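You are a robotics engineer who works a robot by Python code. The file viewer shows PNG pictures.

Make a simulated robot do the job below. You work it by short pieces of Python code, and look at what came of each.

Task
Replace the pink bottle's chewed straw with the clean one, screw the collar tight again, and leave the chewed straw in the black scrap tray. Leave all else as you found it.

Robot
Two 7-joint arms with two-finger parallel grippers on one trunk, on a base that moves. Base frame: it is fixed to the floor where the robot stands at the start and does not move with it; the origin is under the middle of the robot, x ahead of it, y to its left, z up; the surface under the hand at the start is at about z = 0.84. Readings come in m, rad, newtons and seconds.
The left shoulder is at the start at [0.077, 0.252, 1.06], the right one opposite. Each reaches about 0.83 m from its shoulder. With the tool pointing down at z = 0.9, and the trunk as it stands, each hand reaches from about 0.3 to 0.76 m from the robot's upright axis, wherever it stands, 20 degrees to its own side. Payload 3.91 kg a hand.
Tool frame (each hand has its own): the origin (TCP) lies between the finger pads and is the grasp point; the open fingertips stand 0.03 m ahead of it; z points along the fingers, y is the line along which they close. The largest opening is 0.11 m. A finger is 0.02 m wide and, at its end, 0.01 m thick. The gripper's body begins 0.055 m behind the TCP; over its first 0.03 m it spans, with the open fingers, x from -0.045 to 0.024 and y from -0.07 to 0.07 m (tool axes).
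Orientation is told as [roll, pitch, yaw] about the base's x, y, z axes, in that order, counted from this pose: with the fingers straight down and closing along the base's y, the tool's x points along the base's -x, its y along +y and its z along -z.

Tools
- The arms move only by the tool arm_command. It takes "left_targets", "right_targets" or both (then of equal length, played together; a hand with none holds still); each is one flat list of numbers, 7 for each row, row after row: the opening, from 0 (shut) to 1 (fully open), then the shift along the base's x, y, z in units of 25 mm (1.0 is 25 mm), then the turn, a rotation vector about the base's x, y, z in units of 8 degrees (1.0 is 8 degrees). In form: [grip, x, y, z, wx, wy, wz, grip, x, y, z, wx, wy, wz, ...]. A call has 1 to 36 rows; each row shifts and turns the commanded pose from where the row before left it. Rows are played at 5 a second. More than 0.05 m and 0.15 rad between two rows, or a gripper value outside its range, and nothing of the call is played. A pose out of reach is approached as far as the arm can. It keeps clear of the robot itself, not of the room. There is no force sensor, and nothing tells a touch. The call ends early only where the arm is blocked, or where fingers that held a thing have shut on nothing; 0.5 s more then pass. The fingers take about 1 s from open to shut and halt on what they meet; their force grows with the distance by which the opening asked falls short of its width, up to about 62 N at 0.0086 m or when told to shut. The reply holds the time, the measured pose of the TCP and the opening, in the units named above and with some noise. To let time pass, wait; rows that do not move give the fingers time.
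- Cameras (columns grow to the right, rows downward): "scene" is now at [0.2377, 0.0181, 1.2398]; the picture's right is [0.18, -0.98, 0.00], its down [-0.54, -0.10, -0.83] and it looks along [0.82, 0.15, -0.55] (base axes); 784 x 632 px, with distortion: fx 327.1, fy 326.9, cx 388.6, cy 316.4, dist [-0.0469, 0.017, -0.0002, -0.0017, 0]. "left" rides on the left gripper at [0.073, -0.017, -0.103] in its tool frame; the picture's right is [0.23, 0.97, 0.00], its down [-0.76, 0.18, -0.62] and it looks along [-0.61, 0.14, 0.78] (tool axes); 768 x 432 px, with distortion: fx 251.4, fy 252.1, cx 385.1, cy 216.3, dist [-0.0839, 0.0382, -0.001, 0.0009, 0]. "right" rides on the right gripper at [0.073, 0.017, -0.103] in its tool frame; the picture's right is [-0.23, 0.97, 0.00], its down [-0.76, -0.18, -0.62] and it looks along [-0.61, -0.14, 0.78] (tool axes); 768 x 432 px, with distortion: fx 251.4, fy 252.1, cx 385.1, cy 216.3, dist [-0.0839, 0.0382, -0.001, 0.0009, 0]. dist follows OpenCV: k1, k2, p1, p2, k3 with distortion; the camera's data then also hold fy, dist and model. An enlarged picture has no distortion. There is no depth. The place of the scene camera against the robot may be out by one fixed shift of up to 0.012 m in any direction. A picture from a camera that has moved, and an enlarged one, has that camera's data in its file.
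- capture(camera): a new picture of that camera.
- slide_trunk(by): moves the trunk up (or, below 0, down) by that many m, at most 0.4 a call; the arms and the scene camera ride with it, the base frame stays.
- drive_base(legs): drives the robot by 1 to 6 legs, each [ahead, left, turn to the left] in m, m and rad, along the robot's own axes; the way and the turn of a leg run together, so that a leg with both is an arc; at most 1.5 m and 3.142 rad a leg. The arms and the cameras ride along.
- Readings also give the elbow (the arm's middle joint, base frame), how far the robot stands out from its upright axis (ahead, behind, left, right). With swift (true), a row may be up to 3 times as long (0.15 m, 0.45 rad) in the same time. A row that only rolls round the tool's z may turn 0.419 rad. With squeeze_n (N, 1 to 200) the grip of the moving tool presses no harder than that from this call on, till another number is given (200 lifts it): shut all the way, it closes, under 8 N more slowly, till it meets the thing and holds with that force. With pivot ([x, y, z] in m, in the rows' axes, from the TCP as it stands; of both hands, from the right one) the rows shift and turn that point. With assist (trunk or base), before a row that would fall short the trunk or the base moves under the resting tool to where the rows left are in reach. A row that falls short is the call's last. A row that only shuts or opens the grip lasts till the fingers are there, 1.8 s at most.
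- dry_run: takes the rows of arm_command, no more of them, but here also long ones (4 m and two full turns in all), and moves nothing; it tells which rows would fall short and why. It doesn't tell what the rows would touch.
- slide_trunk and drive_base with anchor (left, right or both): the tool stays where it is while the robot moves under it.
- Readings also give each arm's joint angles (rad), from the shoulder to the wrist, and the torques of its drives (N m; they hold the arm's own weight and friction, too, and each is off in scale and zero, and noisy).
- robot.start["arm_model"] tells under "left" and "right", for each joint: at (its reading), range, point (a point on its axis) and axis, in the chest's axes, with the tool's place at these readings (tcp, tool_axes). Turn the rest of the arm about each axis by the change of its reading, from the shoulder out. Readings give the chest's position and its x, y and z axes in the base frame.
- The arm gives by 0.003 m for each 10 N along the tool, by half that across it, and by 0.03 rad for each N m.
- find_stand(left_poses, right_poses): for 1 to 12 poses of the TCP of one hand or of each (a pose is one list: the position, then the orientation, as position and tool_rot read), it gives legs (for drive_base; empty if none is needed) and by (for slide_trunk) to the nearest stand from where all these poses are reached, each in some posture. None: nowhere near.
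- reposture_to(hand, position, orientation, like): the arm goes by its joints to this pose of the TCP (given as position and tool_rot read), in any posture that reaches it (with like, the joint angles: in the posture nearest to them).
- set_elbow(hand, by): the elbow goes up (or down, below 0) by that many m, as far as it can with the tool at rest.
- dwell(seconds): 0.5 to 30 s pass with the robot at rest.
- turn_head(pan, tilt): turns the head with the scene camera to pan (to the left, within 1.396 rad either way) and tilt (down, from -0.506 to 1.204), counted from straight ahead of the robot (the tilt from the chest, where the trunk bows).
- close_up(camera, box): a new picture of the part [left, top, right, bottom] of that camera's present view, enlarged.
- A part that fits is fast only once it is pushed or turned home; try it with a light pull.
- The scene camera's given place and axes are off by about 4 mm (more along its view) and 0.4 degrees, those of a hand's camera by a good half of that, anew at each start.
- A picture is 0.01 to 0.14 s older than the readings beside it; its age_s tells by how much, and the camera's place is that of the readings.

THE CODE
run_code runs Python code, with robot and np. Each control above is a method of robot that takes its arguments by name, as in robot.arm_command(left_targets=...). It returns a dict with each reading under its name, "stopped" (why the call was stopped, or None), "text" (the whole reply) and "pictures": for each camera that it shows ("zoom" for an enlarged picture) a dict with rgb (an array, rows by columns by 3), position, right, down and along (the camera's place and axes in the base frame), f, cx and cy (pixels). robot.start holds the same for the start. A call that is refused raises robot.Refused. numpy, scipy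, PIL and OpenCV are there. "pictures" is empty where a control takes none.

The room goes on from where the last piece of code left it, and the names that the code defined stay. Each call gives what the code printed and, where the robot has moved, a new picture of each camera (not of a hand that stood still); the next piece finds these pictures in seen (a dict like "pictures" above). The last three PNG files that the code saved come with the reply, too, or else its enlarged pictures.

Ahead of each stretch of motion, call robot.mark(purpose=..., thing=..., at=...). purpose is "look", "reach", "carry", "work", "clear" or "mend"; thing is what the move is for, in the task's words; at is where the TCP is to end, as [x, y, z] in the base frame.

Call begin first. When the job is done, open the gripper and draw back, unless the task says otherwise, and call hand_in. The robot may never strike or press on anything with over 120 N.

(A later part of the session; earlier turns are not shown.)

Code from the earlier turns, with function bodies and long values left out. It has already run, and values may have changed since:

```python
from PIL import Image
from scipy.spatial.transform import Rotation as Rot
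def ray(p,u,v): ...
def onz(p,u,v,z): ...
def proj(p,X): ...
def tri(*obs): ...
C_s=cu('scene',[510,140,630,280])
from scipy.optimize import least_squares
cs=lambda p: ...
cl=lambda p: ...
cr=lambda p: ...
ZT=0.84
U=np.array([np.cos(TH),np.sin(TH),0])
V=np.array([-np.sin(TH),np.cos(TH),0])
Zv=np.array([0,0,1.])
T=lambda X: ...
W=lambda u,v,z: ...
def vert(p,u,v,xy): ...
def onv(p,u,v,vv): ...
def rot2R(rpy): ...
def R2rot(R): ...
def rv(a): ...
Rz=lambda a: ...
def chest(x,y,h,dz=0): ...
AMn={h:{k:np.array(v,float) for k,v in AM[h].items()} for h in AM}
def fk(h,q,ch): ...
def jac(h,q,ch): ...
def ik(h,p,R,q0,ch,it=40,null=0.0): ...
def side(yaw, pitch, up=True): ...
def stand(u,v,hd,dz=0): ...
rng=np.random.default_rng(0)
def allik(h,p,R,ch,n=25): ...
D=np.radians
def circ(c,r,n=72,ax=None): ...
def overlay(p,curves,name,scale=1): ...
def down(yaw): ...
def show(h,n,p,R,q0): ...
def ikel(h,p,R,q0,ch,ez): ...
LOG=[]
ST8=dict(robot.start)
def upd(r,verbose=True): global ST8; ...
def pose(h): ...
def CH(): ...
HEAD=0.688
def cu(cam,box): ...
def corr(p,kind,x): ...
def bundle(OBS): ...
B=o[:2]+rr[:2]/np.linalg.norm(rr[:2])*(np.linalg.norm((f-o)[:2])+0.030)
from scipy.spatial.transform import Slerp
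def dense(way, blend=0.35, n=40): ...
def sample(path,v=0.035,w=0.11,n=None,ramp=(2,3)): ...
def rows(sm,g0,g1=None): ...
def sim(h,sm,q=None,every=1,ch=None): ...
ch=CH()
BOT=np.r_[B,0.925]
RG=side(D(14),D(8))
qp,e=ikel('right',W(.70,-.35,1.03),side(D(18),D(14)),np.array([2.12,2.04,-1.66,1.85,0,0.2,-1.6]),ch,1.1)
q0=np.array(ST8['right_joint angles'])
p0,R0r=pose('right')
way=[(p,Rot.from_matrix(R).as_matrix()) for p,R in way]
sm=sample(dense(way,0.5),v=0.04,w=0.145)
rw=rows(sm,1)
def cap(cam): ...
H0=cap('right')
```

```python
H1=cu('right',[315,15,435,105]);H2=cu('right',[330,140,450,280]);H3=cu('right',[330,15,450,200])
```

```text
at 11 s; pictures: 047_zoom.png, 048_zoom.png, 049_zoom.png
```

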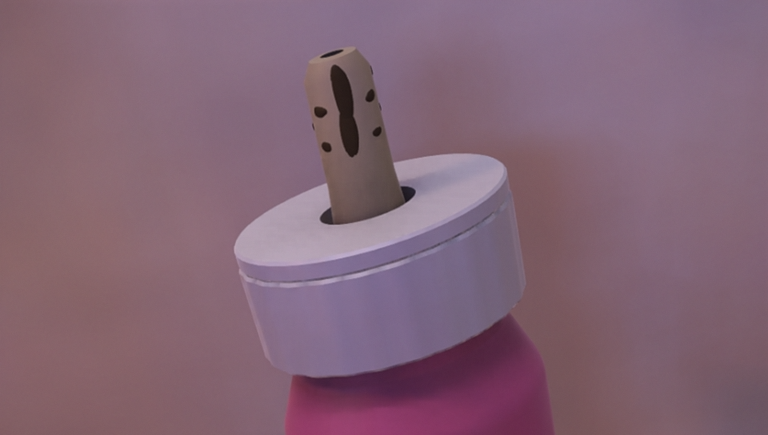

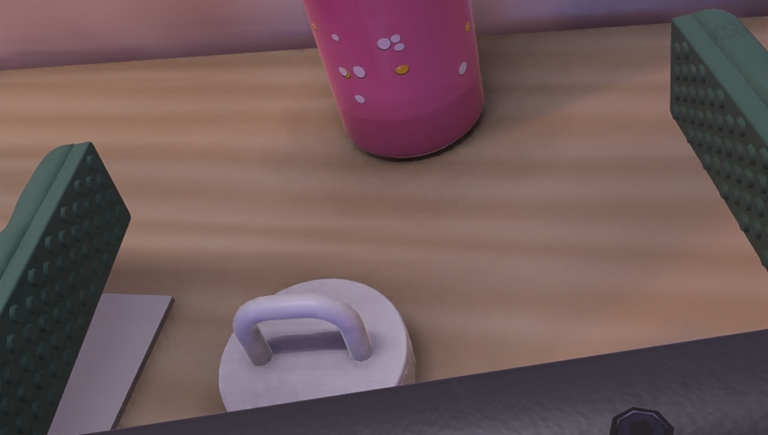

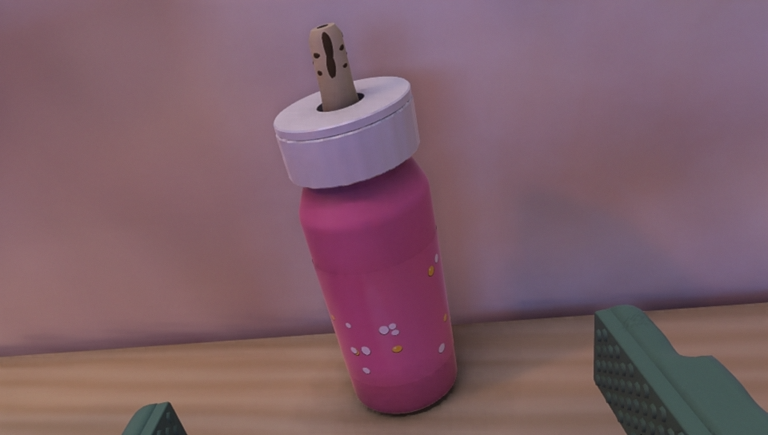

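```python
def dcirc(p,uv,c,r,ax=None):
    q=proj(p,circ(c,r,180,ax));a,b=q[:-1],q[1:];o=[]
    for x in np.array(uv,float):
        t=np.clip(((x-a)*(b-a)).sum(1)/((b-a)**2).sum(1),0,1);d=x-(a+(b-a)*t[:,None]);n=np.linalg.norm(d,axis=1);i=n.argmin()
        o.append(n[i]*np.sign((b-a)[i,0]*d[i,1]-(b-a)[i,1]*d[i,0]))
    return np.array(o)
def dcyl(p,uv,c,r,ax=Zv):
    o=[]
    for u,v in uv:
        a,d=ray(p,u,v);n=np.cross(d,ax);n/=np.linalg.norm(n);o.append((abs((c-a)@n)-r)*p['f']/np.linalg.norm(c-a))
    return np.array(o)
h1,h2,h3=cr(H1),cr(H2),cr(H3)
print('tip',[T(x) if i==0 else x for i,x in enumerate(tri((h1,332,54),(cs(C_s),425,86)))])
print('dot',[T(x) if i==0 else x for i,x in enumerate(tri((h2,402,69.5),(cs(C_s),355,393)))])
print('handle',[T(x) if i==0 else x for i,x in enumerate(tri((h2,287,300),(cs(C_s),358,504)))])
def f(x):
    cx,cy,rb,rc,zt,zb,ztip=x;c=lambda z:np.array([cx,cy,z])
    return np.r_[dcirc(h2,[(372,156),(400,161),(430,158),(460,143)],c(.84),rb-0.002),
      dcyl(h3,[(313,262),(335,328),(350,378),(438,230),(447,295),(455,350)],c(.9),rb),
      dcirc(h1,[(234,248),(260,265),(300,265),(380,247),(460,215),(507,171),(470,153),(420,157),(300,195),(255,220)],c(zt),rc),
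      dcirc(h1,[(280,372),(320,377),(400,364),(470,338),(512,311)],c(zb),rc),proj(h1,c(ztip))[0]-[332,54]]
s=least_squares(f,[*B,.033,.0315,.997,.974,1.024],x_scale=.01);print(s.x,T(np.r_[s.x[:2],0]),s.fun.round(1))
print('wall',T(onz(h2,100,63,ZT)),T(onz(h2,600,28,ZT)))
overlay(h3,[circ([*s.x[:2],z],r_) for z,r_ in [(.84,s.x[2]),(.925,s.x[2]),(.954,s.x[2]),(s.x[4],s.x[3]),(s.x[5],s.x[3])]],'o1.png')
```

```text
tip [array([ 1.0103, -0.2857,  1.0263]), [0.0002, 0.0002]]
dot [array([ 0.9792, -0.295 ,  0.8896]), [0.0, 0.0]]
handle [array([ 0.8715, -0.2754,  0.8829]), [0.001, 0.001]]
[ 1.0503 -0.0284  0.0332  0.0313  0.9985  0.9758  1.026 ] [ 1.0112 -0.2853  0.    ] [-0.1 -0.6  0.6  0.  -0.1 -0.6  0.7  0.6 -0.1 -0.4 -1.3  0.3  1.2  0.4  0.5 -1.2  0.8  1.3  0.3  0.5  1.3 -0.2 -1.  -0.3  0.7 -0.3  0.1]
wall [ 1.0735 -0.0791  0.84  ] [ 1.0712 -0.3668  0.84  ]
at 11 s; pictures: o1.png
```

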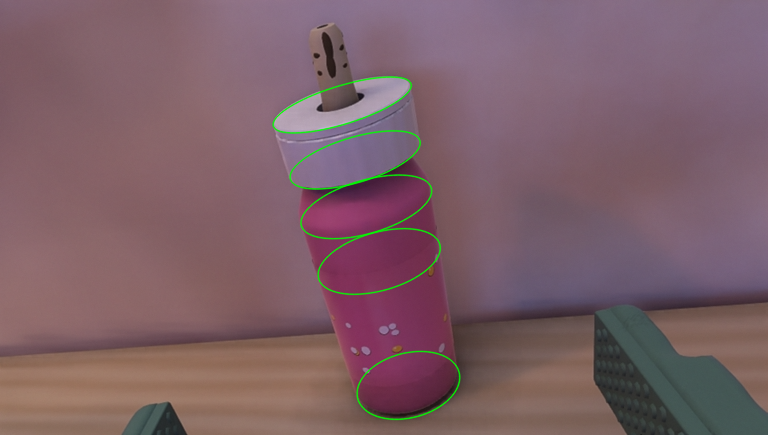

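```python
B=s.x[:2].copy();RG=side(D(14),D(10))
PG=np.r_[B,0.928]-0.010*RG[:,2]
def plan(h,way,blend=0.4,**k): return sample(dense([pose(h)]+way,blend),**k)
sm=plan('right',[(PG-0.09*RG[:,2]+[0,0,0.003],RG),(PG,RG)],v=0.03,ramp=(2,4))
sim('right',sm,every=3)
robot.mark(purpose='reach',thing='pink bottle',at=list(map(float,PG)))
r=upd(robot.arm_command(right_targets=rows(sm,1)))
print('err',pose('right')[0]-sm[-1][0],Rot.from_matrix(pose('right')[1]@sm[-1][1].T).as_rotvec())
H4=cap('right');overlay(cr(H4),[circ([*B,z],r_) for z,r_ in [(.9,.033),(.925,.033),(.954,.033),(.9758,.0313),(.9985,.0313)]],'o1.png')
```

```text
0 [ 0.821 -0.34   0.976] [ 0.96  0.25 -0.14] 0.0 [ 2.16  1.98 -1.76  1.79 -0.81 -0.02 -0.81] el [ 0.338 -0.436  1.052]
3 [ 0.871 -0.323  0.961] [ 0.96  0.24 -0.16] 0.0001 [ 2.17  1.81 -1.8   1.65 -0.8  -0.05 -0.79] el [ 0.392 -0.425  1.052]
6 [ 0.949 -0.301  0.941] [ 0.96  0.24 -0.17] 0.0001 [ 2.61  1.53 -2.34  1.36 -1.49 -0.11  0.  ] el [ 0.473 -0.388  1.057]
9 [ 0.996 -0.289  0.931] [ 0.96  0.24 -0.17] 0.0 [ 2.49  1.31 -2.43  1.11 -1.67 -0.25  0.4 ] el [ 0.527 -0.346  1.076]
10 [ 1.002 -0.288  0.93 ] [ 0.96  0.24 -0.17] 0.0 [ 2.48  1.28 -2.44  1.08 -1.68 -0.27  0.44] el [ 0.533 -0.34   1.077]
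t 14.1 stopped: None
  >> right joints allow a turn about the tool's z of: [2.618, -4.189]
  left T [0.3786 0.3482 1.1731] rot [-0.001  0.     0.689] w 0.1101 elbow [0.241 0.592 1.229]
     q [ 2.714  0.55  -1.241  1.89   2.292 -1.948  1.571] tq [12.65  0.12  5.49 -4.24  0.05  0.06  0.1 ]
  right T [ 1.0025 -0.2856  0.9287] rot [-0.002  1.404 -2.655] w 0.1101 elbow [ 0.53  -0.345  1.058]
     q [ 2.302  1.319 -2.166  1.086 -1.759 -0.211  0.417] tq [13.3  -2.77  6.69 -1.94  0.06 -0.88  0.05]
  base [0.096, 0.1141, 0.686] chest [0.1395, 0.1548, 1.0712] head [0.419, 0.719]
err [ 0.0003  0.0023 -0.001 ] [ 0.0039 -0.0067 -0.0037]
at 14 s; pictures: scene, right, o1.png
```

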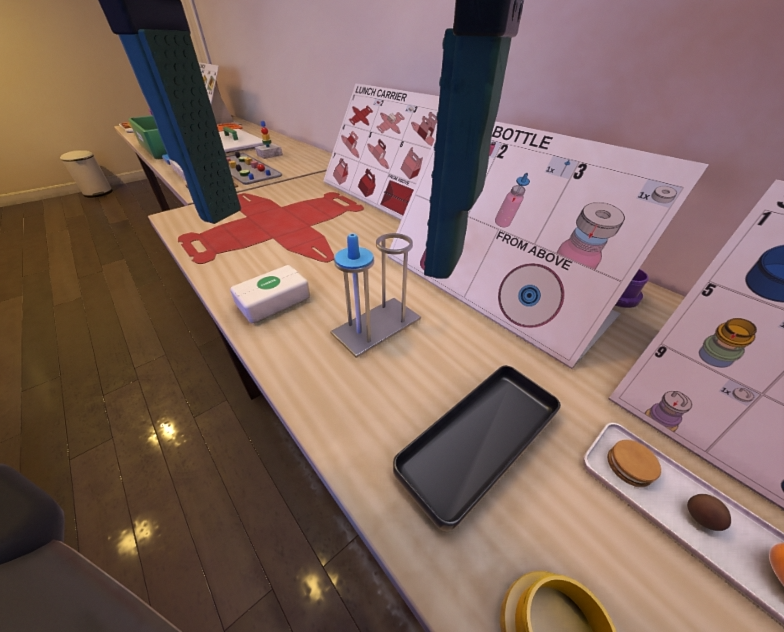

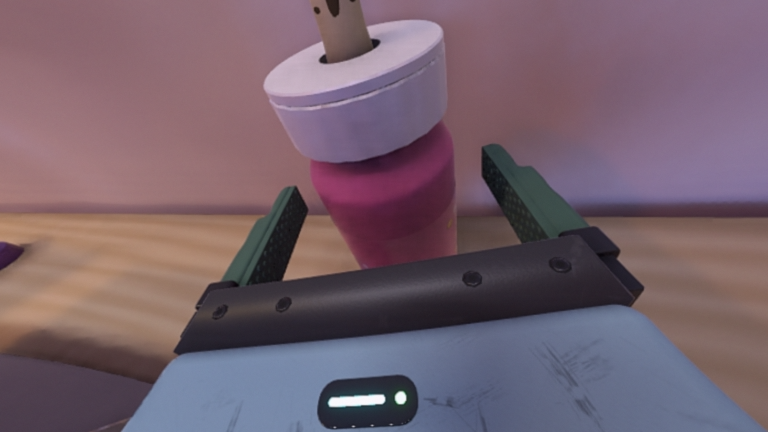

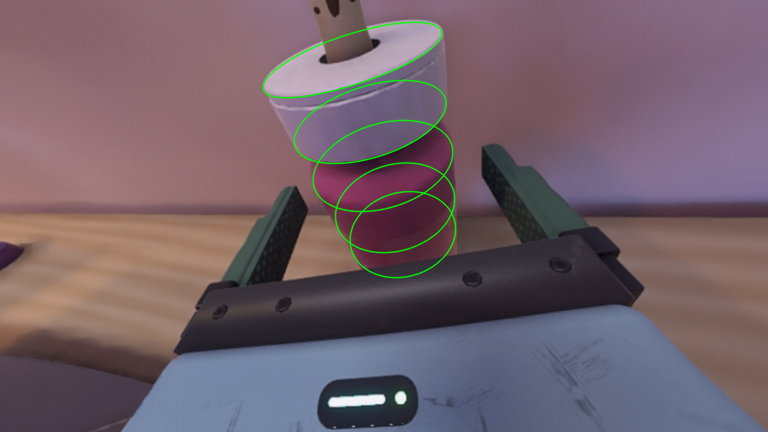

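```python
p,R=pose('right');dy=R[:,1]*((np.r_[B,p[2]]-p)@R[:,1]);print(dy)
r=upd(robot.arm_command(right_targets=[0.8,*map(float,dy/0.025),0,0,0, 0,0,0,0,0,0,0]))
GR0=pose('right')
H5=cap('right');H6=cu('right',[240,0,480,170])
overlay(cr(H6),[circ([*B,z],r_) for z,r_ in [(.9758,.0313),(.9985,.0313)]],'o1.png');Image.fromarray(H6['rgb']).save('ref_tight.png')
```

```text
[ 0.0009 -0.0016 -0.    ]
t 15.3 stopped: None
  >> right joints allow a turn about the tool's z of: [2.618, -4.189]
  left T [0.3786 0.3482 1.1731] rot [-0.001  0.     0.689] w 0.1101 elbow [0.241 0.592 1.229]
     q [ 2.714  0.55  -1.241  1.89   2.292 -1.948  1.571] tq [12.62 -0.18  5.5  -4.22  0.03  0.05  0.09]
  right T [ 1.0024 -0.2867  0.9282] rot [ 0.019  1.398 -2.637] w 0.0649 elbow [ 0.527 -0.344  1.061]
     q [ 2.311  1.318 -2.178  1.08  -1.787 -0.211  0.445] tq [12.75 -3.19  6.2  -2.42  0.06 -0.75  0.04]
  base [0.096, 0.1141, 0.686] chest [0.1396, 0.1549, 1.0712] head [0.419, 0.719]
at 15 s; pictures: scene, right, o1.png, ref_tight.png
```

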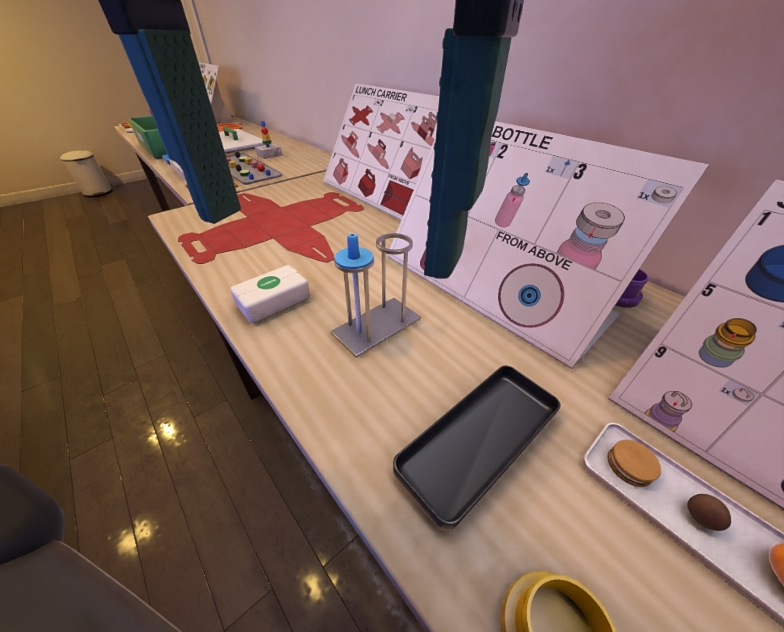

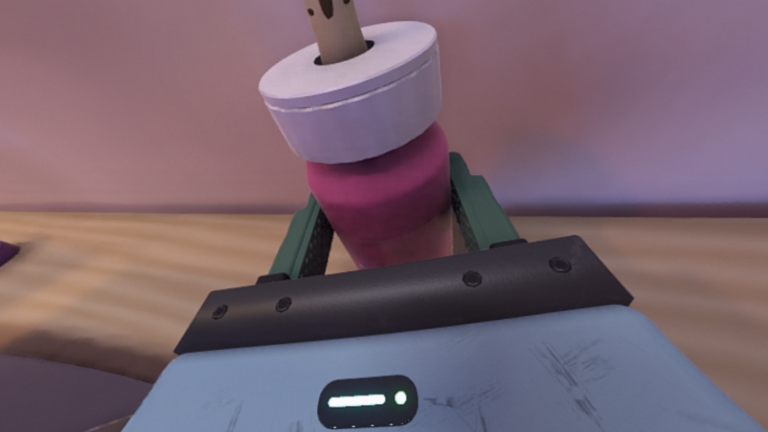

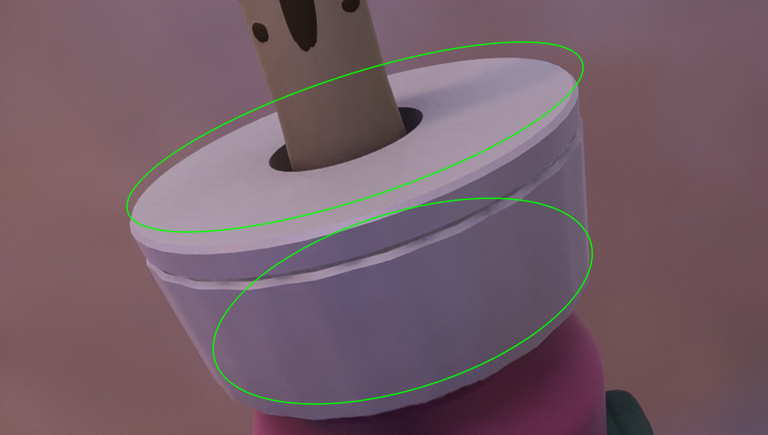

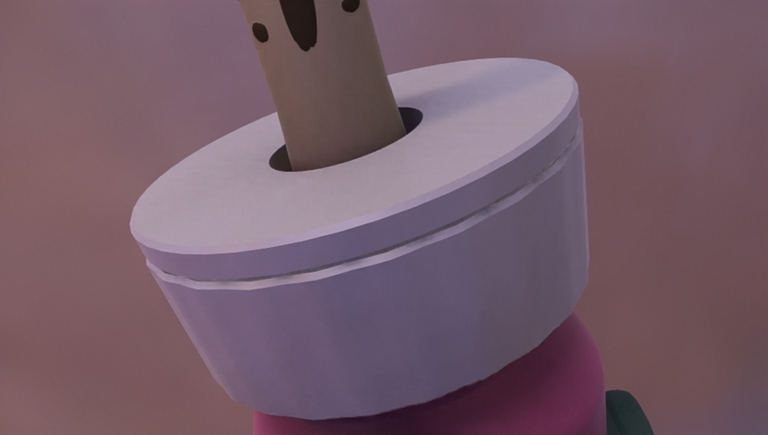

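```python
RH=lambda yaw:Rz(D(yaw-14))@GR0[1]
ZG=GR0[0][2]
def carry(y1,y2,y3,y4,z=1.025):
    return [(W(.985,-.292,.98),RH(14)),(W(.90,-.32,z),RH(15)),(W(.70,-.35,z),RH(y1)),(W(.665,-.1,z),RH(y2)),(W(.61,.2,z),RH(y3)),(W(.412,.45,1.0),RH(y4)),(W(.412,.45,ZG+.012),RH(y4))]
for ys in [(28,62,78,75),(20,50,70,75)]:
    sm=plan('right',carry(*ys),0.5,v=0.04,w=0.12);print(ys,len(sm)-1)
    sim('right',sm,every=3)
    print(robot.dry_run(right_targets=rows(sm[::2],0))['text'])
```

```text
(28, 62, 78, 75) 34
0 [ 1.002 -0.287  0.928] [ 0.96  0.23 -0.17] 0.0001 [ 2.31  1.32 -2.17  1.08 -1.77 -0.21  0.43] el [ 0.529 -0.344  1.062]
3 [ 0.962 -0.299  0.991] [ 0.96  0.24 -0.17] 0.0013 [ 2.81  1.51 -2.41  1.33 -1.38  0.02 -0.12] el [ 0.477 -0.385  1.068]
6 [ 0.856 -0.326  1.023] [ 0.94  0.3  -0.17] 0.0 [ 2.97  1.95 -2.1   1.68 -1.62  0.47 -0.21] el [ 0.381 -0.417  0.976]
9 [ 0.741 -0.329  1.025] [ 0.88  0.44 -0.17] 0.0 [ 2.95  2.26 -1.85  1.93 -1.38  0.78 -0.49] el [ 0.3   -0.406  0.917]
12 [ 0.684 -0.233  1.025] [ 0.71  0.68 -0.17] 0.0 [ 2.97  2.33 -1.87  2.14 -1.21  0.89 -0.57] el [ 0.285 -0.398  0.9  ]
15 [ 0.666 -0.118  1.025] [ 0.54  0.83 -0.17] 0.0 [ 2.97  2.2  -2.04  2.3  -1.19  0.75 -0.52] el [ 0.321 -0.408  0.923]
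18 [ 0.647 -0.004  1.025] [ 0.39  0.9  -0.17] 0.0001 [ 2.96  1.9  -2.26  2.41 -1.35  0.44 -0.3 ] el [ 0.393 -0.416  0.984]
21 [0.623 0.11  1.024] [ 0.3   0.94 -0.17] 0.0001 [ 2.68  1.42 -2.16  2.45 -2.69  0.2   1.16] el [ 0.5   -0.369  1.085]
24 [0.581 0.218 1.021] [ 0.24  0.95 -0.17] 0.0 [ 2.15  1.04 -1.61  2.44 -2.86  0.54  1.32] el [ 0.588 -0.268  1.062]
27 [0.518 0.315 1.013] [ 0.24  0.96 -0.17] 0.0002 [ 1.84  0.59 -1.33  2.37 -2.86  0.93  1.14] el [ 0.62  -0.131  0.982]
30 [0.447 0.406 0.999] [ 0.25  0.95 -0.17] 0.0483 [ 1.71  0.28 -1.27  2.19 -2.86  1.12  1.04] el [ 0.598 -0.036  0.935]
33 [0.412 0.45  0.95 ] [ 0.26  0.95 -0.17] 0.1187 [ 2.97 -0.4  -2.18  2.06 -2.86  1.13  2.64] el [0.423 0.124 1.268]
34 [0.412 0.45  0.94 ] [ 0.26  0.95 -0.17] 0.0404 [ 2.97 -0.4  -2.32  2.03 -2.86  1.09  2.95] el [0.427 0.123 1.267]
right hand would fall short: row 2, 3, 4, 5, 6, 7, 8, 9, 10, 11, 12, 13, 14, 15, 16, 17 (row 2: joint 1, 3 at its end (1 is at the shoulder); short by 0.042 m and 0.0 rad; another posture of the arm reaches the last pose; with assist the robot looks for a place from which the rows are in reach)
(20, 50, 70, 75) 34
0 [ 1.002 -0.287  0.928] [ 0.96  0.23 -0.17] 0.0001 [ 2.31  1.32 -2.17  1.08 -1.77 -0.21  0.43] el [ 0.529 -0.344  1.062]
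3 [ 0.962 -0.299  0.991] [ 0.96  0.24 -0.17] 0.0013 [ 2.81  1.51 -2.41  1.33 -1.38  0.02 -0.12] el [ 0.477 -0.385  1.068]
6 [ 0.856 -0.326  1.023] [ 0.95  0.27 -0.17] 0.0001 [ 2.97  1.96 -2.1   1.7  -1.73  0.46 -0.09] el [ 0.38  -0.417  0.975]
9 [ 0.741 -0.329  1.025] [ 0.92  0.34 -0.17] 0.0 [ 2.9   2.28 -1.84  2.01 -1.58  0.7  -0.28] el [ 0.29  -0.408  0.919]
12 [ 0.684 -0.233  1.025] [ 0.82  0.55 -0.17] 0.0 [ 2.9   2.36 -1.85  2.26 -1.46  0.75 -0.31] el [ 0.267 -0.399  0.905]
15 [ 0.666 -0.118  1.025] [ 0.68  0.71 -0.17] 0.0 [ 2.91  2.23 -2.02  2.42 -1.56  0.64 -0.15] el [ 0.306 -0.41   0.925]
18 [ 0.647 -0.004  1.025] [ 0.55  0.81 -0.17] 0.0035 [ 2.97  1.91 -2.27  2.51 -1.97  0.46  0.32] el [ 0.391 -0.415  0.981]
21 [0.623 0.11  1.024] [ 0.44  0.88 -0.17] 0.007 [ 2.46  1.4  -1.93  2.51 -2.86  0.43  1.34] el [ 0.508 -0.363  1.077]
24 [0.581 0.218 1.021] [ 0.36  0.92 -0.17] 0.0 [ 1.99  0.99 -1.44  2.49 -2.86  0.77  1.29] el [ 0.594 -0.254  1.034]
27 [0.518 0.315 1.013] [ 0.31  0.94 -0.17] 0.0001 [ 1.57  0.47 -1.09  2.38 -2.86  1.11  0.9 ] el [ 0.593 -0.104  0.907]
30 [0.447 0.406 0.999] [ 0.28  0.95 -0.17] 0.0456 [ 2.05  0.3  -1.52  2.19 -2.86  1.12  1.4 ] el [ 0.62  -0.029  1.033]
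33 [0.412 0.45  0.95 ] [ 0.26  0.95 -0.17] 0.1187 [ 2.97 -0.4  -2.18  2.06 -2.86  1.13  2.64] el [0.423 0.124 1.268]
34 [0.412 0.45  0.94 ] [ 0.26  0.95 -0.17] 0.0404 [ 2.97 -0.4  -2.32  2.03 -2.86  1.09  2.95] el [0.427 0.123 1.267]
right hand would fall short: row 2, 3, 4, 5, 6, 7, 8, 9, 10, 11, 12, 13, 14, 15, 16, 17 (row 2: joint 1, 3 at its end (1 is at the shoulder); short by 0.042 m and 0.0 rad; another posture of the arm reaches the last pose; with assist the robot looks for a place from which the rows are in reach)
at 15 s; pictures: scene
```

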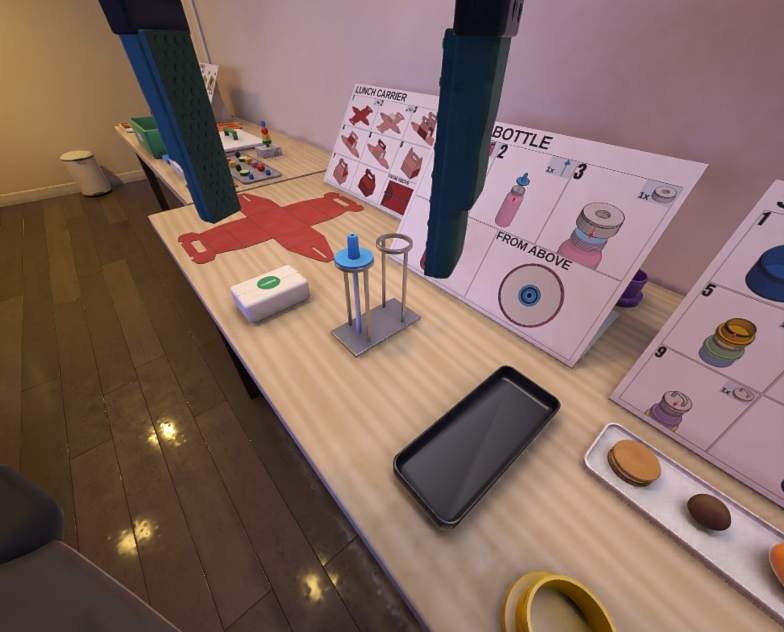

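```python
import time
def logR(R):
    v=np.array([R[2,1]-R[1,2],R[0,2]-R[2,0],R[1,0]-R[0,1]])/2;s=np.linalg.norm(v)
    return v if s<1e-9 else v/s*np.arctan2(s,(np.trace(R)-1)/2)
KK={}
for h in AMn:
    a=AMn[h]['axis']/np.linalg.norm(AMn[h]['axis'],axis=1)[:,None]
    K=np.array([[[0,-k[2],k[1]],[k[2],0,-k[0]],[-k[1],k[0],0]] for k in a]);KK[h]=(a,K,K@K)
I3=np.eye(3)
def fk(h,q,ch):
    m=AMn[h];a,K,K2=KK[h];d=np.asarray(q)-m['at']
    Q=I3+np.sin(d)[:,None,None]*K+(1-np.cos(d))[:,None,None]*K2
    R=ch[1];t=ch[0];pts=np.empty((7,3));axs=np.empty((7,3))
    for i in range(7):
        pts[i]=R@m['point'][i]+t;axs[i]=R@a[i];R=R@Q[i];t=pts[i]-R@m['point'][i]
    return R@m['tcp']+t,R@m['tool_axes'].T,pts,axs
def track(h,sm,q,ch,wr=0.3,lam=1e-4,sub=2,it=4):
    lo,hi=AMn[h]['range'].T;q=np.array(q,float);Q=[q];E=[0];EL=[fk(h,q,ch)[2][3]];w=np.array([1,1,1,wr,wr,wr])
    for (pa,Ra),(pb,Rb) in zip(sm[:-1],sm[1:]):
        dr=logR(Rb@Ra.T)
        for s_ in range(1,sub+1):
            p=pa+(pb-pa)*s_/sub;R=rv(dr*s_/sub)@Ra
            for k in range(it):
                p1,R1,pts,axs=fk(h,q,ch);e=np.r_[p-p1,logR(R@R1.T)]*w
                if np.linalg.norm(e)<2e-4: break
                d=p1-pts;J=np.r_[(axs[:,[1,2,0]]*d[:,[2,0,1]]-axs[:,[2,0,1]]*d[:,[1,2,0]]).T,axs.T]*w[:,None]
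                q=np.clip(q+J.T@np.linalg.solve(J@J.T+lam*np.eye(6),e),lo,hi)
        Q.append(q);E.append(np.linalg.norm(e));EL.append(pts[3])
    return np.array(Q),np.array(E),np.array(EL)
ch=CH()
a=LOG[1];pa=(np.array(a['right_position']),rot2R(a['right_tool_rot']))
sm0=sample(dense([pa,(PG-0.09*RG[:,2]+[0,0,0.003],RG),(PG,RG)],0.4),v=0.03,ramp=(2,4))
print(LOG[2]['right_joint angles'])
for lam in (1e-5,1e-4,1e-3,4e-3):
  for sub,it in ((1,30),(2,30),(4,4)):
    t0=time.time();print(lam,sub,it,track('right',sm0,a['right_joint angles'],ch,lam=lam,sub=sub,it=it)[0][-1].round(2),round(time.time()-t0,3))
```

```text
[2.302, 1.319, -2.166, 1.086, -1.759, -0.211, 0.417]
1e-05 1 30 [ 2.55  1.25 -2.57  1.08 -1.61 -0.31  0.43] 0.01
1e-05 2 30 [ 2.55  1.25 -2.57  1.08 -1.61 -0.31  0.43] 0.015
1e-05 4 4 [ 2.55  1.25 -2.57  1.08 -1.61 -0.31  0.43] 0.017
0.0001 1 30 [ 2.49  1.28 -2.45  1.08 -1.68 -0.27  0.44] 0.004
0.0001 2 30 [ 2.51  1.27 -2.49  1.08 -1.65 -0.28  0.43] 0.007
0.0001 4 4 [ 2.52  1.27 -2.51  1.08 -1.64 -0.29  0.43] 0.01
0.001 1 30 [ 2.35  1.31 -2.23  1.08 -1.8  -0.22  0.47] 0.013
0.001 2 30 [ 2.42  1.3  -2.33  1.08 -1.74 -0.24  0.45] 0.024
0.001 4 4 [ 2.34  1.32 -2.22  1.08 -1.81 -0.21  0.47] 0.015
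0.004 1 30 [ 2.25  1.33 -2.08  1.08 -1.89 -0.19  0.51] 0.023
0.004 2 30 [ 2.32  1.32 -2.19  1.08 -1.82 -0.21  0.48] 0.041
0.004 4 4 [ 2.16  1.34 -1.95  1.1  -1.87 -0.16  0.45] 0.017
at 15 s; pictures: none, as the robot has not moved
```

```python
Bt=GR0[1].T@(np.r_[B,ZT]-GR0[0]);At=GR0[1].T@Zv   # bottle base and axis in the tool
e1=np.array([0,1.,0]);e2=np.cross(At,e1)
HP=np.array([Bt+h_*At+.034*(np.cos(a)*e1+np.sin(a)*e2) for h_ in (0,.16) for a in np.arange(8)*np.pi/4]+[[x,y,z] for x in (-.045,.024) for y in (-.072,.072) for z in (-.055,-.12)]+[[0,.046,.03],[0,-.046,.03],[-.045,0,-.19]])
TM=np.array([U,V,Zv])
def clear(p,R):
    X=(HP@R.T+p)@TM.T
    su=0.715+(X[:,2]-.84)*0.61
    dsheet=np.maximum(-0.208-X[:,1],(su-X[:,0])*0.85)
    top=np.where(X[:,0]>0.905,0.80,np.where(X[:,0]>0.6,0.888,0.906));top=np.where(X[:,1]>0.2,0.862,top)
    return dsheet.min(),(X[:,2]-top).min()
def RH2(yaw,tilt): return RH(yaw)@rv([0,D(tilt),0])
lo,hi=AMn['right']['range'].T
x0=np.array([[.985,-.30,.955,6,4],[.91,-.335,.99,0,4],[.72,-.36,1.02,0,0],[.685,-.15,1.025,24,0],[.675,.05,1.025,44,0],[.58,.27,1.025,64,0]])
WK=W(.412,.45,ZG);YW=72
def mk(x): return [(W(*r_[:3]),RH2(r_[3],r_[4])) for r_ in x]+[(WK+[0,0,.065],RH(YW)),(WK+[0,0,.015],RH(YW))]
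qn=np.array(ST8['right_joint angles']);P0=pose('right')
def cost(x,verbose=False):
    sm=sample(dense([P0]+mk(x),0.5,n=5),v=0.04,w=0.12);c=0
    cl_=np.array([clear(*a) for a in sm])
    need=np.minimum(0.035,clear(*P0)[0]+0.004*np.arange(len(sm)))
    c+=3e4*(np.maximum(0,need-cl_[:,0])**2).sum()+3e4*(np.maximum(0,0.025-cl_[3:-3,1])**2).sum()
    for lam,it in ((1e-4,4),(2e-3,6)):
        Q,E,EL=track('right',sm,qn,ch,lam=lam,it=it,sub=1)
        m=np.minimum(Q-lo,hi-Q);c+=20*(np.maximum(0,[.3,.15,.3,.08,.6,.2,.5]-m)**2).sum()
        c+=1.0*(np.diff(Q,axis=0)**2).sum()+1e3*(np.maximum(0,1.03-EL[:,2])**2).sum()+20*(np.maximum(0,Q[:,5]+0.16)**2).sum()
        if verbose:
            for i in range(0,len(sm),2): print(i,T(sm[i][0]).round(3),Q[i].round(2),T(EL[i]).round(2),cl_[i].round(3),round(E[i],4))
    return c+0.004*(x[:,4]**2).sum()+0.03*len(sm)
print(T(RH2(14,5)[:,2]),cost(x0))
t0=time.time();mu=x0.copy();sd=np.tile([.012,.012,.012,4,3],(6,1)).astype(float);best=(cost(x0),x0)
while time.time()-t0<45:
    X=mu+sd*rng.standard_normal((32,6,5));X[:,0,2]=np.maximum(X[:,0,2],.945);C=np.array([cost(x) for x in X]);i=C.argsort()[:7]
    if C[i[0]]<best[0]: best=(C[i[0]],X[i[0]])
    sd=0.8*sd+0.2*np.sqrt(((X[i]-mu)**2).mean(0));mu=X[i].mean(0)
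print(best[0],mu.round(3));print(cost(mu,True))
```

```text
[ 0.9683  0.2346 -0.0854] 27.303942644804014
6.800704451518719 [[ 0.976 -0.342  0.96  -0.787 10.105]
 [ 0.924 -0.341  1.037  1.526 10.273]
 [ 0.711 -0.334  1.074 -4.644  3.661]
 [ 0.679 -0.15   1.021 34.236  2.282]
 [ 0.693  0.056  1.024 60.215  6.852]
 [ 0.633  0.257  1.052 62.729 -3.894]]
0 [ 1.002 -0.287  0.928] [ 2.31  1.32 -2.18  1.08 -1.79 -0.21  0.44] [ 0.53 -0.34  1.06] [0.02  0.016] 0.0
2 [ 0.992 -0.308  0.94 ] [ 2.2   1.39 -2.    1.17 -1.18 -0.23 -0.23] [ 0.51 -0.36  1.05] [0.036 0.02 ] 0.0002
4 [ 0.957 -0.34   0.988] [ 2.37  1.55 -2.04  1.38 -0.64 -0.35 -0.85] [ 0.47 -0.39  1.06] [0.06  0.055] 0.0
6 [ 0.894 -0.34   1.035] [ 2.4   1.77 -1.85  1.68 -0.05 -0.36 -1.58] [ 0.41 -0.42  1.04] [0.06  0.056] 0.0002
8 [ 0.817 -0.337  1.055] [ 2.27  1.98 -1.64  1.98  0.22 -0.49 -1.82] [ 0.34 -0.44  1.04] [0.056 0.077] 0.0
10 [ 0.742 -0.316  1.063] [ 2.18  2.18 -1.53  2.24  0.36 -0.53 -1.9 ] [ 0.27 -0.44  1.05] [0.066 0.085] 0.0
12 [ 0.7   -0.256  1.051] [ 2.13  2.27 -1.52  2.4   0.42 -0.4  -1.94] [ 0.24 -0.43  1.06] [0.039 0.074] 0.0
14 [ 0.688 -0.187  1.034] [ 2.11  2.21 -1.57  2.45  0.41 -0.26 -1.97] [ 0.26 -0.44  1.06] [0.042 0.057] 0.0
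16 [ 0.684 -0.108  1.024] [ 2.15  2.05 -1.64  2.47  0.37 -0.21 -1.98] [ 0.31 -0.44  1.06] [0.039 0.047] 0.0
18 [ 0.686 -0.028  1.023] [ 2.29  1.83 -1.79  2.45  0.28 -0.23 -1.92] [ 0.39 -0.43  1.05] [0.037 0.045] 0.0001
20 [0.684 0.051 1.027] [ 2.44  1.57 -1.94  2.42  0.1  -0.3  -1.7 ] [ 0.47 -0.39  1.06] [0.043 0.049] 0.0001
22 [0.67  0.129 1.035] [ 2.46  1.3  -1.93  2.4   0.12 -0.47 -1.61] [ 0.53 -0.34  1.09] [0.061 0.058] 0.0
24 [0.643 0.204 1.042] [ 2.48  1.01 -1.9   2.37  0.22 -0.67 -1.57] [ 0.58 -0.26  1.12] [0.089 0.066] 0.0
26 [0.6   0.271 1.039] [ 2.46  0.75 -1.85  2.34  0.24 -0.85 -1.49] [ 0.61 -0.18  1.14] [0.125 0.088] 0.0
28 [0.547 0.33  1.029] [ 2.41  0.5  -1.81  2.3   0.22 -1.01 -1.43] [ 0.62 -0.1   1.14] [0.165 0.077] 0.0
30 [0.489 0.382 1.013] [ 2.35  0.26 -1.79  2.22  0.18 -1.14 -1.39] [ 0.61 -0.02  1.12] [0.206 0.062] 0.0
32 [0.432 0.433 0.989] [ 2.28  0.04 -1.79  2.1   0.11 -1.22 -1.36] [0.59 0.05 1.1 ] [0.242 0.039] 0.0
34 [0.412 0.45  0.953] [ 2.2  -0.05 -1.85  2.03  0.02 -1.24 -1.33] [0.58 0.08 1.07] [0.24  0.003] 0.0
0 [ 1.002 -0.287  0.928] [ 2.31  1.32 -2.18  1.08 -1.79 -0.21  0.44] [ 0.53 -0.34  1.06] [0.02  0.016] 0.0
2 [ 0.992 -0.308  0.94 ] [ 2.25  1.38 -2.06  1.15 -1.28 -0.23 -0.11] [ 0.51 -0.36  1.06] [0.036 0.02 ] 0.0046
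4 [ 0.957 -0.34   0.988] [ 2.4   1.55 -2.07  1.38 -0.65 -0.35 -0.84] [ 0.47 -0.39  1.06] [0.06  0.055] 0.0011
6 [ 0.894 -0.34   1.035] [ 2.34  1.77 -1.8   1.68 -0.08 -0.36 -1.53] [ 0.41 -0.42  1.05] [0.06  0.056] 0.0006
8 [ 0.817 -0.337  1.055] [ 2.2   1.98 -1.6   1.98  0.18 -0.49 -1.76] [ 0.34 -0.44  1.05] [0.056 0.077] 0.0001
10 [ 0.742 -0.316  1.063] [ 2.12  2.18 -1.49  2.24  0.31 -0.52 -1.82] [ 0.27 -0.44  1.07] [0.066 0.085] 0.0001
12 [ 0.7   -0.256  1.051] [ 2.08  2.27 -1.49  2.4   0.35 -0.38 -1.85] [ 0.24 -0.43  1.07] [0.039 0.074] 0.0001
14 [ 0.688 -0.187  1.034] [ 2.07  2.21 -1.55  2.45  0.33 -0.25 -1.88] [ 0.26 -0.44  1.07] [0.042 0.057] 0.0001
16 [ 0.684 -0.108  1.024] [ 2.11  2.05 -1.62  2.47  0.29 -0.2  -1.89] [ 0.31 -0.44  1.06] [0.039 0.047] 0.0002
18 [ 0.686 -0.028  1.023] [ 2.22  1.82 -1.73  2.45  0.21 -0.22 -1.84] [ 0.39 -0.43  1.05] [0.037 0.045] 0.0003
20 [0.684 0.051 1.027] [ 2.29  1.57 -1.79  2.42  0.1  -0.3  -1.71] [ 0.47 -0.39  1.06] [0.043 0.049] 0.0003
22 [0.67  0.129 1.035] [ 2.32  1.31 -1.78  2.4   0.18 -0.48 -1.7 ] [ 0.53 -0.34  1.08] [0.061 0.058] 0.0001
24 [0.643 0.204 1.042] [ 2.36  1.03 -1.76  2.37  0.28 -0.69 -1.67] [ 0.59 -0.27  1.1 ] [0.089 0.066] 0.0002
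26 [0.6   0.271 1.039] [ 2.35  0.77 -1.73  2.34  0.28 -0.88 -1.6 ] [ 0.62 -0.19  1.11] [0.125 0.088] 0.0001
28 [0.547 0.33  1.029] [ 2.3   0.52 -1.71  2.3   0.24 -1.04 -1.54] [ 0.63 -0.1   1.11] [0.165 0.077] 0.0001
30 [0.489 0.382 1.013] [ 2.25  0.28 -1.7   2.22  0.18 -1.16 -1.5 ] [ 0.62 -0.02  1.09] [0.206 0.062] 0.0001
32 [0.432 0.433 0.989] [ 2.19  0.05 -1.73  2.1   0.1  -1.23 -1.47] [0.59 0.05 1.07] [0.242 0.039] 0.0001
34 [0.412 0.45  0.953] [ 2.11 -0.03 -1.79  2.03  0.   -1.24 -1.44] [0.58 0.07 1.05] [0.24  0.003] 0.0001
6.761353753911624
at 15 s; pictures: none, as the robot has not moved
```

```python
XC=mu.copy();XC[0,2]=0.967;XC[5,4]=0;XC[4,4]=4;XC[4,3]=56
print(cost(XC))
smR=sample(dense([pose('right')]+mk(XC),0.5),v=0.04,w=0.125);n=len(smR)-1;print(n)
def yaw_of(R): return np.arctan2(-R[0,1],R[1,1])
def rollpath(p0,R0_,p1,dyaw,n=60): return [(p0+(p1-p0)*t,Rz(dyaw*t)@R0_) for t in np.linspace(0,1,n)]
pl,Rl=pose('left');pw=W(.41,.49,1.175)
ease=lambda t:np.clip(t,0,1)**2*(3-2*np.clip(t,0,1))
sm_=sample(rollpath(pl,Rl,pl,-3.95),n=n)
smL=[(pl+(pw-pl)*ease(i/20),R) for i,(p,R) in enumerate(sm_)]
sim('left',smL,every=9)
rwR,rwL=rows(smR,0),rows(smL,1)
print(robot.dry_run(left_targets=rwL,right_targets=rwR)['text'])
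for lam,it in ((1e-5,6),(4e-3,4),(4e-3,20)):
    Q,E,EL=track('right',smR,qn,ch,lam=lam,it=it,sub=2);print(Q.min(0).round(2),Q.max(0).round(2),Q[-1].round(2),EL[:,2].min())
```

```text
7.013496923793973
35
0 [0.379 0.348 1.173] [ 0. -0. -1.] 0.0 [ 2.71  0.55 -1.24  1.89  2.29 -1.95  1.57] el [0.239 0.591 1.232]
9 [0.392 0.409 1.174] [-0. -0. -1.] 0.0 [ 2.7   0.66 -1.29  1.83  2.22 -2.01  0.42] el [0.214 0.614 1.218]
18 [0.409 0.486 1.175] [-0.  0. -1.] 0.0001 [ 2.79  0.77 -1.49  1.7   2.15 -2.01 -0.98] el [0.177 0.628 1.22 ]
27 [0.41  0.49  1.175] [-0.  0. -1.] 0.0001 [ 2.79  0.77 -1.5   1.69  2.15 -2.01 -2.09] el [0.175 0.629 1.221]
35 [0.41  0.49  1.175] [ 0.  0. -1.] 0.0 [ 2.79  0.77 -1.5   1.69  2.15 -2.01 -2.88] el [0.175 0.629 1.22 ]
every row is in reach
[ 2.07 -0.03 -2.18  1.08 -1.79 -1.24 -1.97] [ 2.47  2.27 -1.5   2.48  0.42 -0.19  0.44] [ 2.07 -0.03 -1.79  2.02 -0.03 -1.24 -1.45] 1.0323707736653152
[ 1.99 -0.01 -2.18  1.08 -1.79 -1.25 -1.85] [ 2.43  2.28 -1.47  2.48  0.33 -0.2   0.44] [ 1.99 -0.01 -1.74  2.02 -0.05 -1.24 -1.55] 1.0066607623381736
[ 2.02 -0.02 -2.18  1.08 -1.79 -1.25 -1.91] [ 2.46  2.28 -1.49  2.48  0.37 -0.19  0.44] [ 2.02 -0.02 -1.76  2.02 -0.04 -1.24 -1.51] 1.017286825002048
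at 15 s; pictures: scene
```

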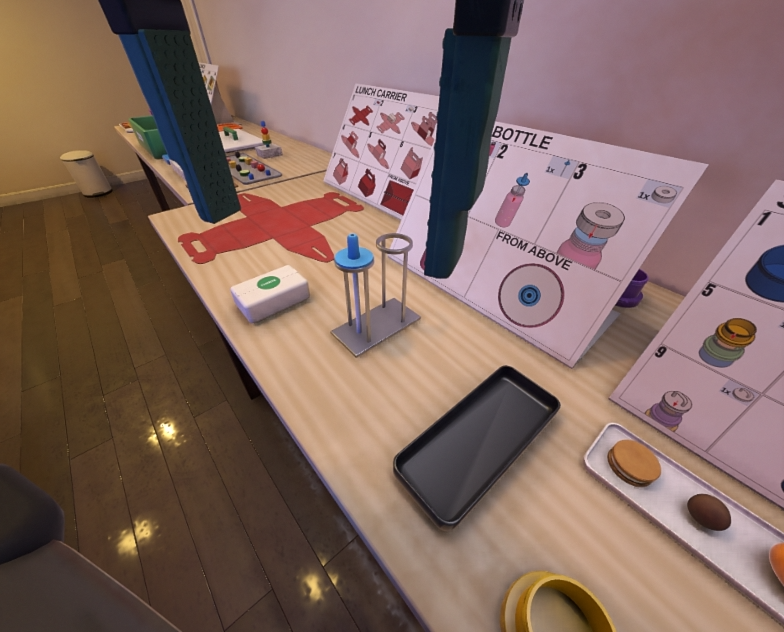

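```python
robot.mark(purpose='carry',thing='pink bottle',at=list(map(float,WK)))
r=upd(robot.arm_command(left_targets=rwL,right_targets=rwR))
print('err',pose('right')[0]-smR[-1][0],logR(pose('right')[1]@smR[-1][1].T))
H7=cu('right',[240,0,480,170])
```

```text
t 23.4 stopped: None
  >> left joints allow a turn about the tool's z of: [0.0, -5.934]
  >> right joints allow a turn about the tool's z of: [2.793, -1.047]
  left T [0.4093 0.4893 1.1755] rot [ 0.002 -0.001  3.026] w 0.1101 elbow [0.176 0.628 1.221]
     q [ 2.789  0.773 -1.492  1.695  2.145 -2.016 -2.873] tq [13.73 -2.68  6.03 -3.33  0.    0.07  0.09]
  right T [0.4137 0.4489 0.9443] rot [ 0.016  1.397 -1.633] w 0.0649 elbow [0.58  0.066 1.018]
     q [ 2.021 -0.014 -1.752  2.025 -0.037 -1.239 -1.517] tq [16.25 -0.91  8.98  1.6  -1.17  0.17 -0.07]
  base [0.096, 0.1141, 0.686] chest [0.1407, 0.1546, 1.0703] head [0.419, 0.719]
err [ 0.0019 -0.0006  0.0011] [-0.001   0.0006 -0.0053]
at 23 s; pictures: scene, right, left, 063_zoom.png
```

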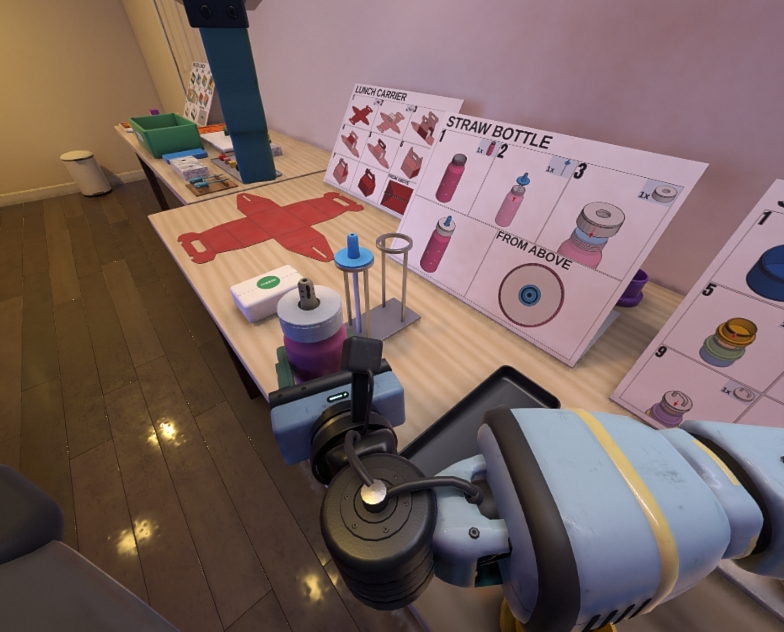

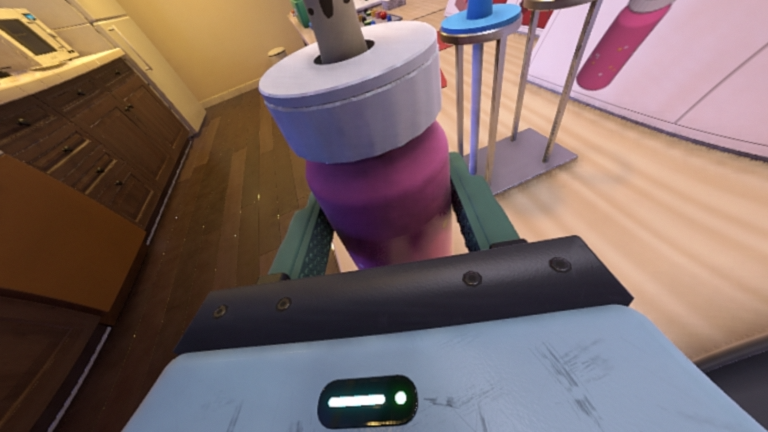

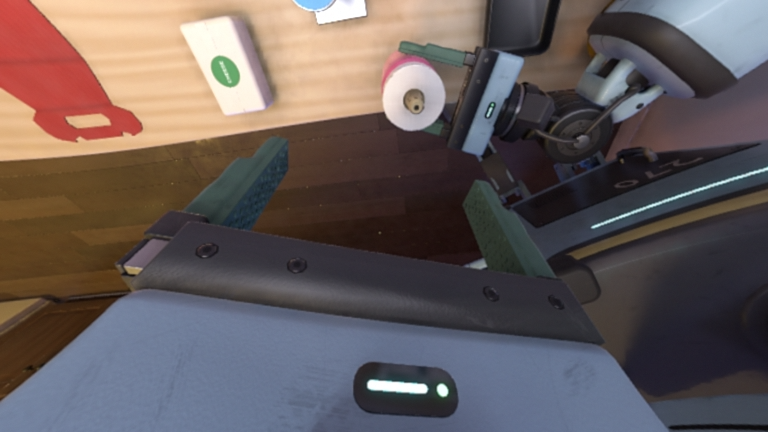

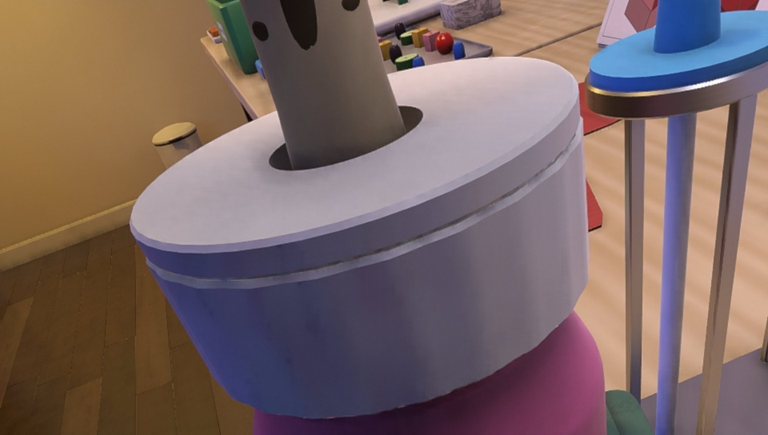

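```python
S4={k:cap(k) for k in ('scene','left','right')}
p,R,pts,axs=fk('right',ST8['right_joint angles'],CH());print(T(p),[T(x).round(3) for x in pts]);print(T(axs[5]))
ax=(pts[5]-pts[3]);ax/=np.linalg.norm(ax)
def dline(p,uv,c,ax):
    for u,v in uv:
        a,d=ray(p,u,v);n=np.cross(d,ax);n/=np.linalg.norm(n);print((u,v),round(abs((c-a)@n),4),T(n).round(2))
dline(cs(S4['scene']),[(510,408),(600,410),(690,421)],pts[5],ax)
dline(cl(S4['left']),[(590,25),(700,98),(740,75)],pts[5],ax)
J1=cu('left',[540,0,740,150]);J2=cu('scene',[440,520,620,632]);J3=cu('scene',[255,265,420,420])
```

```text
[0.4135 0.4495 0.9441] [array([ 0.267, -0.042,  1.06 ]), array([ 0.297, -0.105,  1.06 ]), array([ 0.386, -0.062,  1.048]), array([0.581, 0.066, 1.016]), array([0.52 , 0.148, 1.   ]), array([0.354, 0.272, 0.977]), array([0.371, 0.323, 0.967])]
[0.001  0.1814 0.9834]
(510, 408) 0.0727 [0.52 0.67 0.53]
(600, 410) 0.0683 [0.53 0.68 0.51]
(690, 421) 0.0586 [0.54 0.69 0.48]
(590, 25) 0.0674 [ 0.64  0.61 -0.47]
(700, 98) 0.0568 [ 0.53  0.45 -0.72]
(740, 75) 0.0567 [ 0.53  0.45 -0.72]
at 23 s; pictures: 068_zoom.png, 069_zoom.png, 070_zoom.png
```

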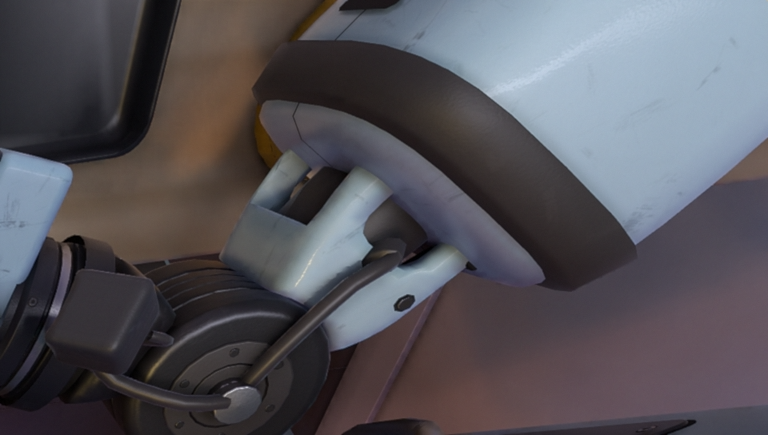

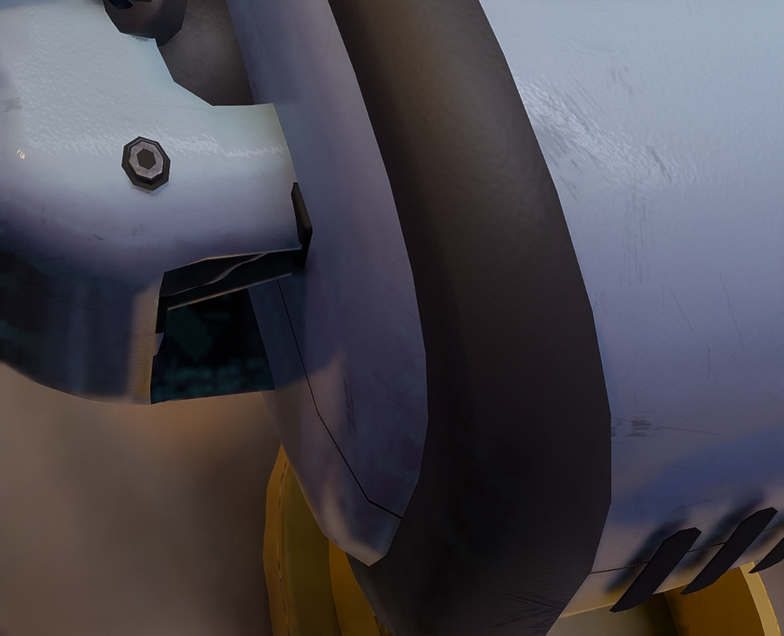

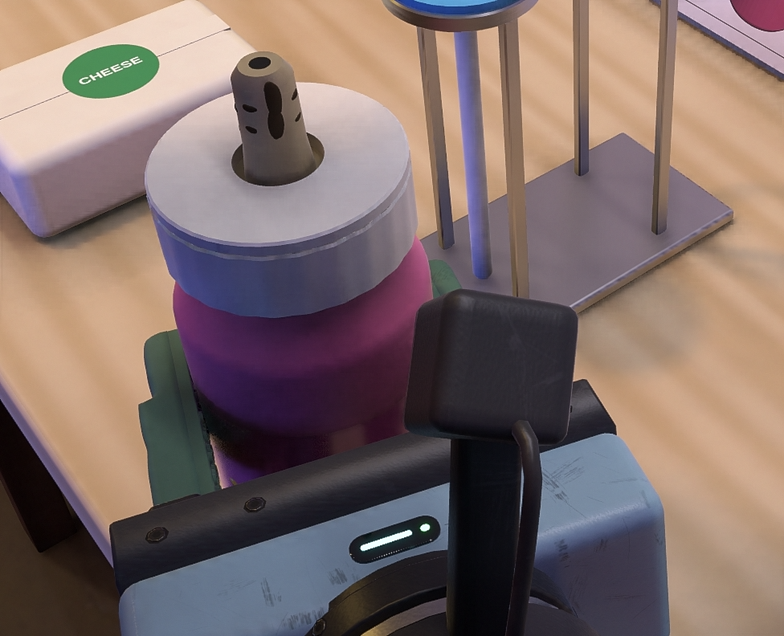

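```python
robot.mark(purpose='carry',thing='pink bottle',at=list(map(float,WK)))
r=upd(robot.set_elbow(hand='right',by=0.06))
if r['stopped'] is None:
    sm=plan('right',[(WK+[0,0,-0.001],RH(YW))],v=0.008,ramp=(1,2))
    r=upd(robot.arm_command(right_targets=rows(sm,0)))
    print('err',pose('right')[0]-sm[-1][0],logR(pose('right')[1]@sm[-1][1].T))
K_r=cu('right',[240,0,480,170]);K_l=cu('left',[360,55,470,135]);K_s=cu('scene',[255,275,375,395])
```

```text
t 24.4 stopped: None
  left T [0.4102 0.4887 1.1752] rot [0.002 0.001 3.026] w 0.1101 elbow [0.178 0.628 1.219]
     q [ 2.798  0.77  -1.489  1.684  2.149 -2.023 -2.873] tq [13.   -2.67  5.83 -3.02 -0.1   0.14  0.09]
  right T [0.4133 0.4488 0.9444] rot [ 0.014  1.396 -1.634] w 0.0649 elbow [0.572 0.086 1.082]
     q [ 2.248 -0.072 -1.895  2.03   0.023 -1.244 -1.265] tq [15.05  0.76  8.26 -0.29 -1.18 -0.3  -0.08]
  base [0.096, 0.1141, 0.686] chest [0.1403, 0.1564, 1.0658] head [0.419, 0.719]
t 25.4 stopped: None
  >> right joints allow a turn about the tool's z of: [3.316, -0.524]
  left T [0.4101 0.4888 1.1748] rot [ 0.002 -0.001  3.026] w 0.1101 elbow [0.178 0.628 1.219]
     q [ 2.798  0.77  -1.489  1.686  2.149 -2.023 -2.873] tq [13.42 -2.51  6.09 -3.21 -0.01  0.1   0.09]
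  right T [0.4108 0.4511 0.9278] rot [ 0.012  1.399 -1.624] w 0.0649 elbow [0.569 0.085 1.066]
     q [ 2.213 -0.08  -1.923  2.012 -0.026 -1.239 -1.253] tq [13.92  1.55  6.12  0.51 -0.47 -0.12  0.09]
  base [0.096, 0.1141, 0.686] chest [0.1401, 0.1564, 1.0659] head [0.419, 0.719]
err [-0.0015  0.0008  0.0006] [0.0011 0.0011 0.0076]
at 25 s; pictures: scene, right, 073_zoom.png, 074_zoom.png, 075_zoom.png
```

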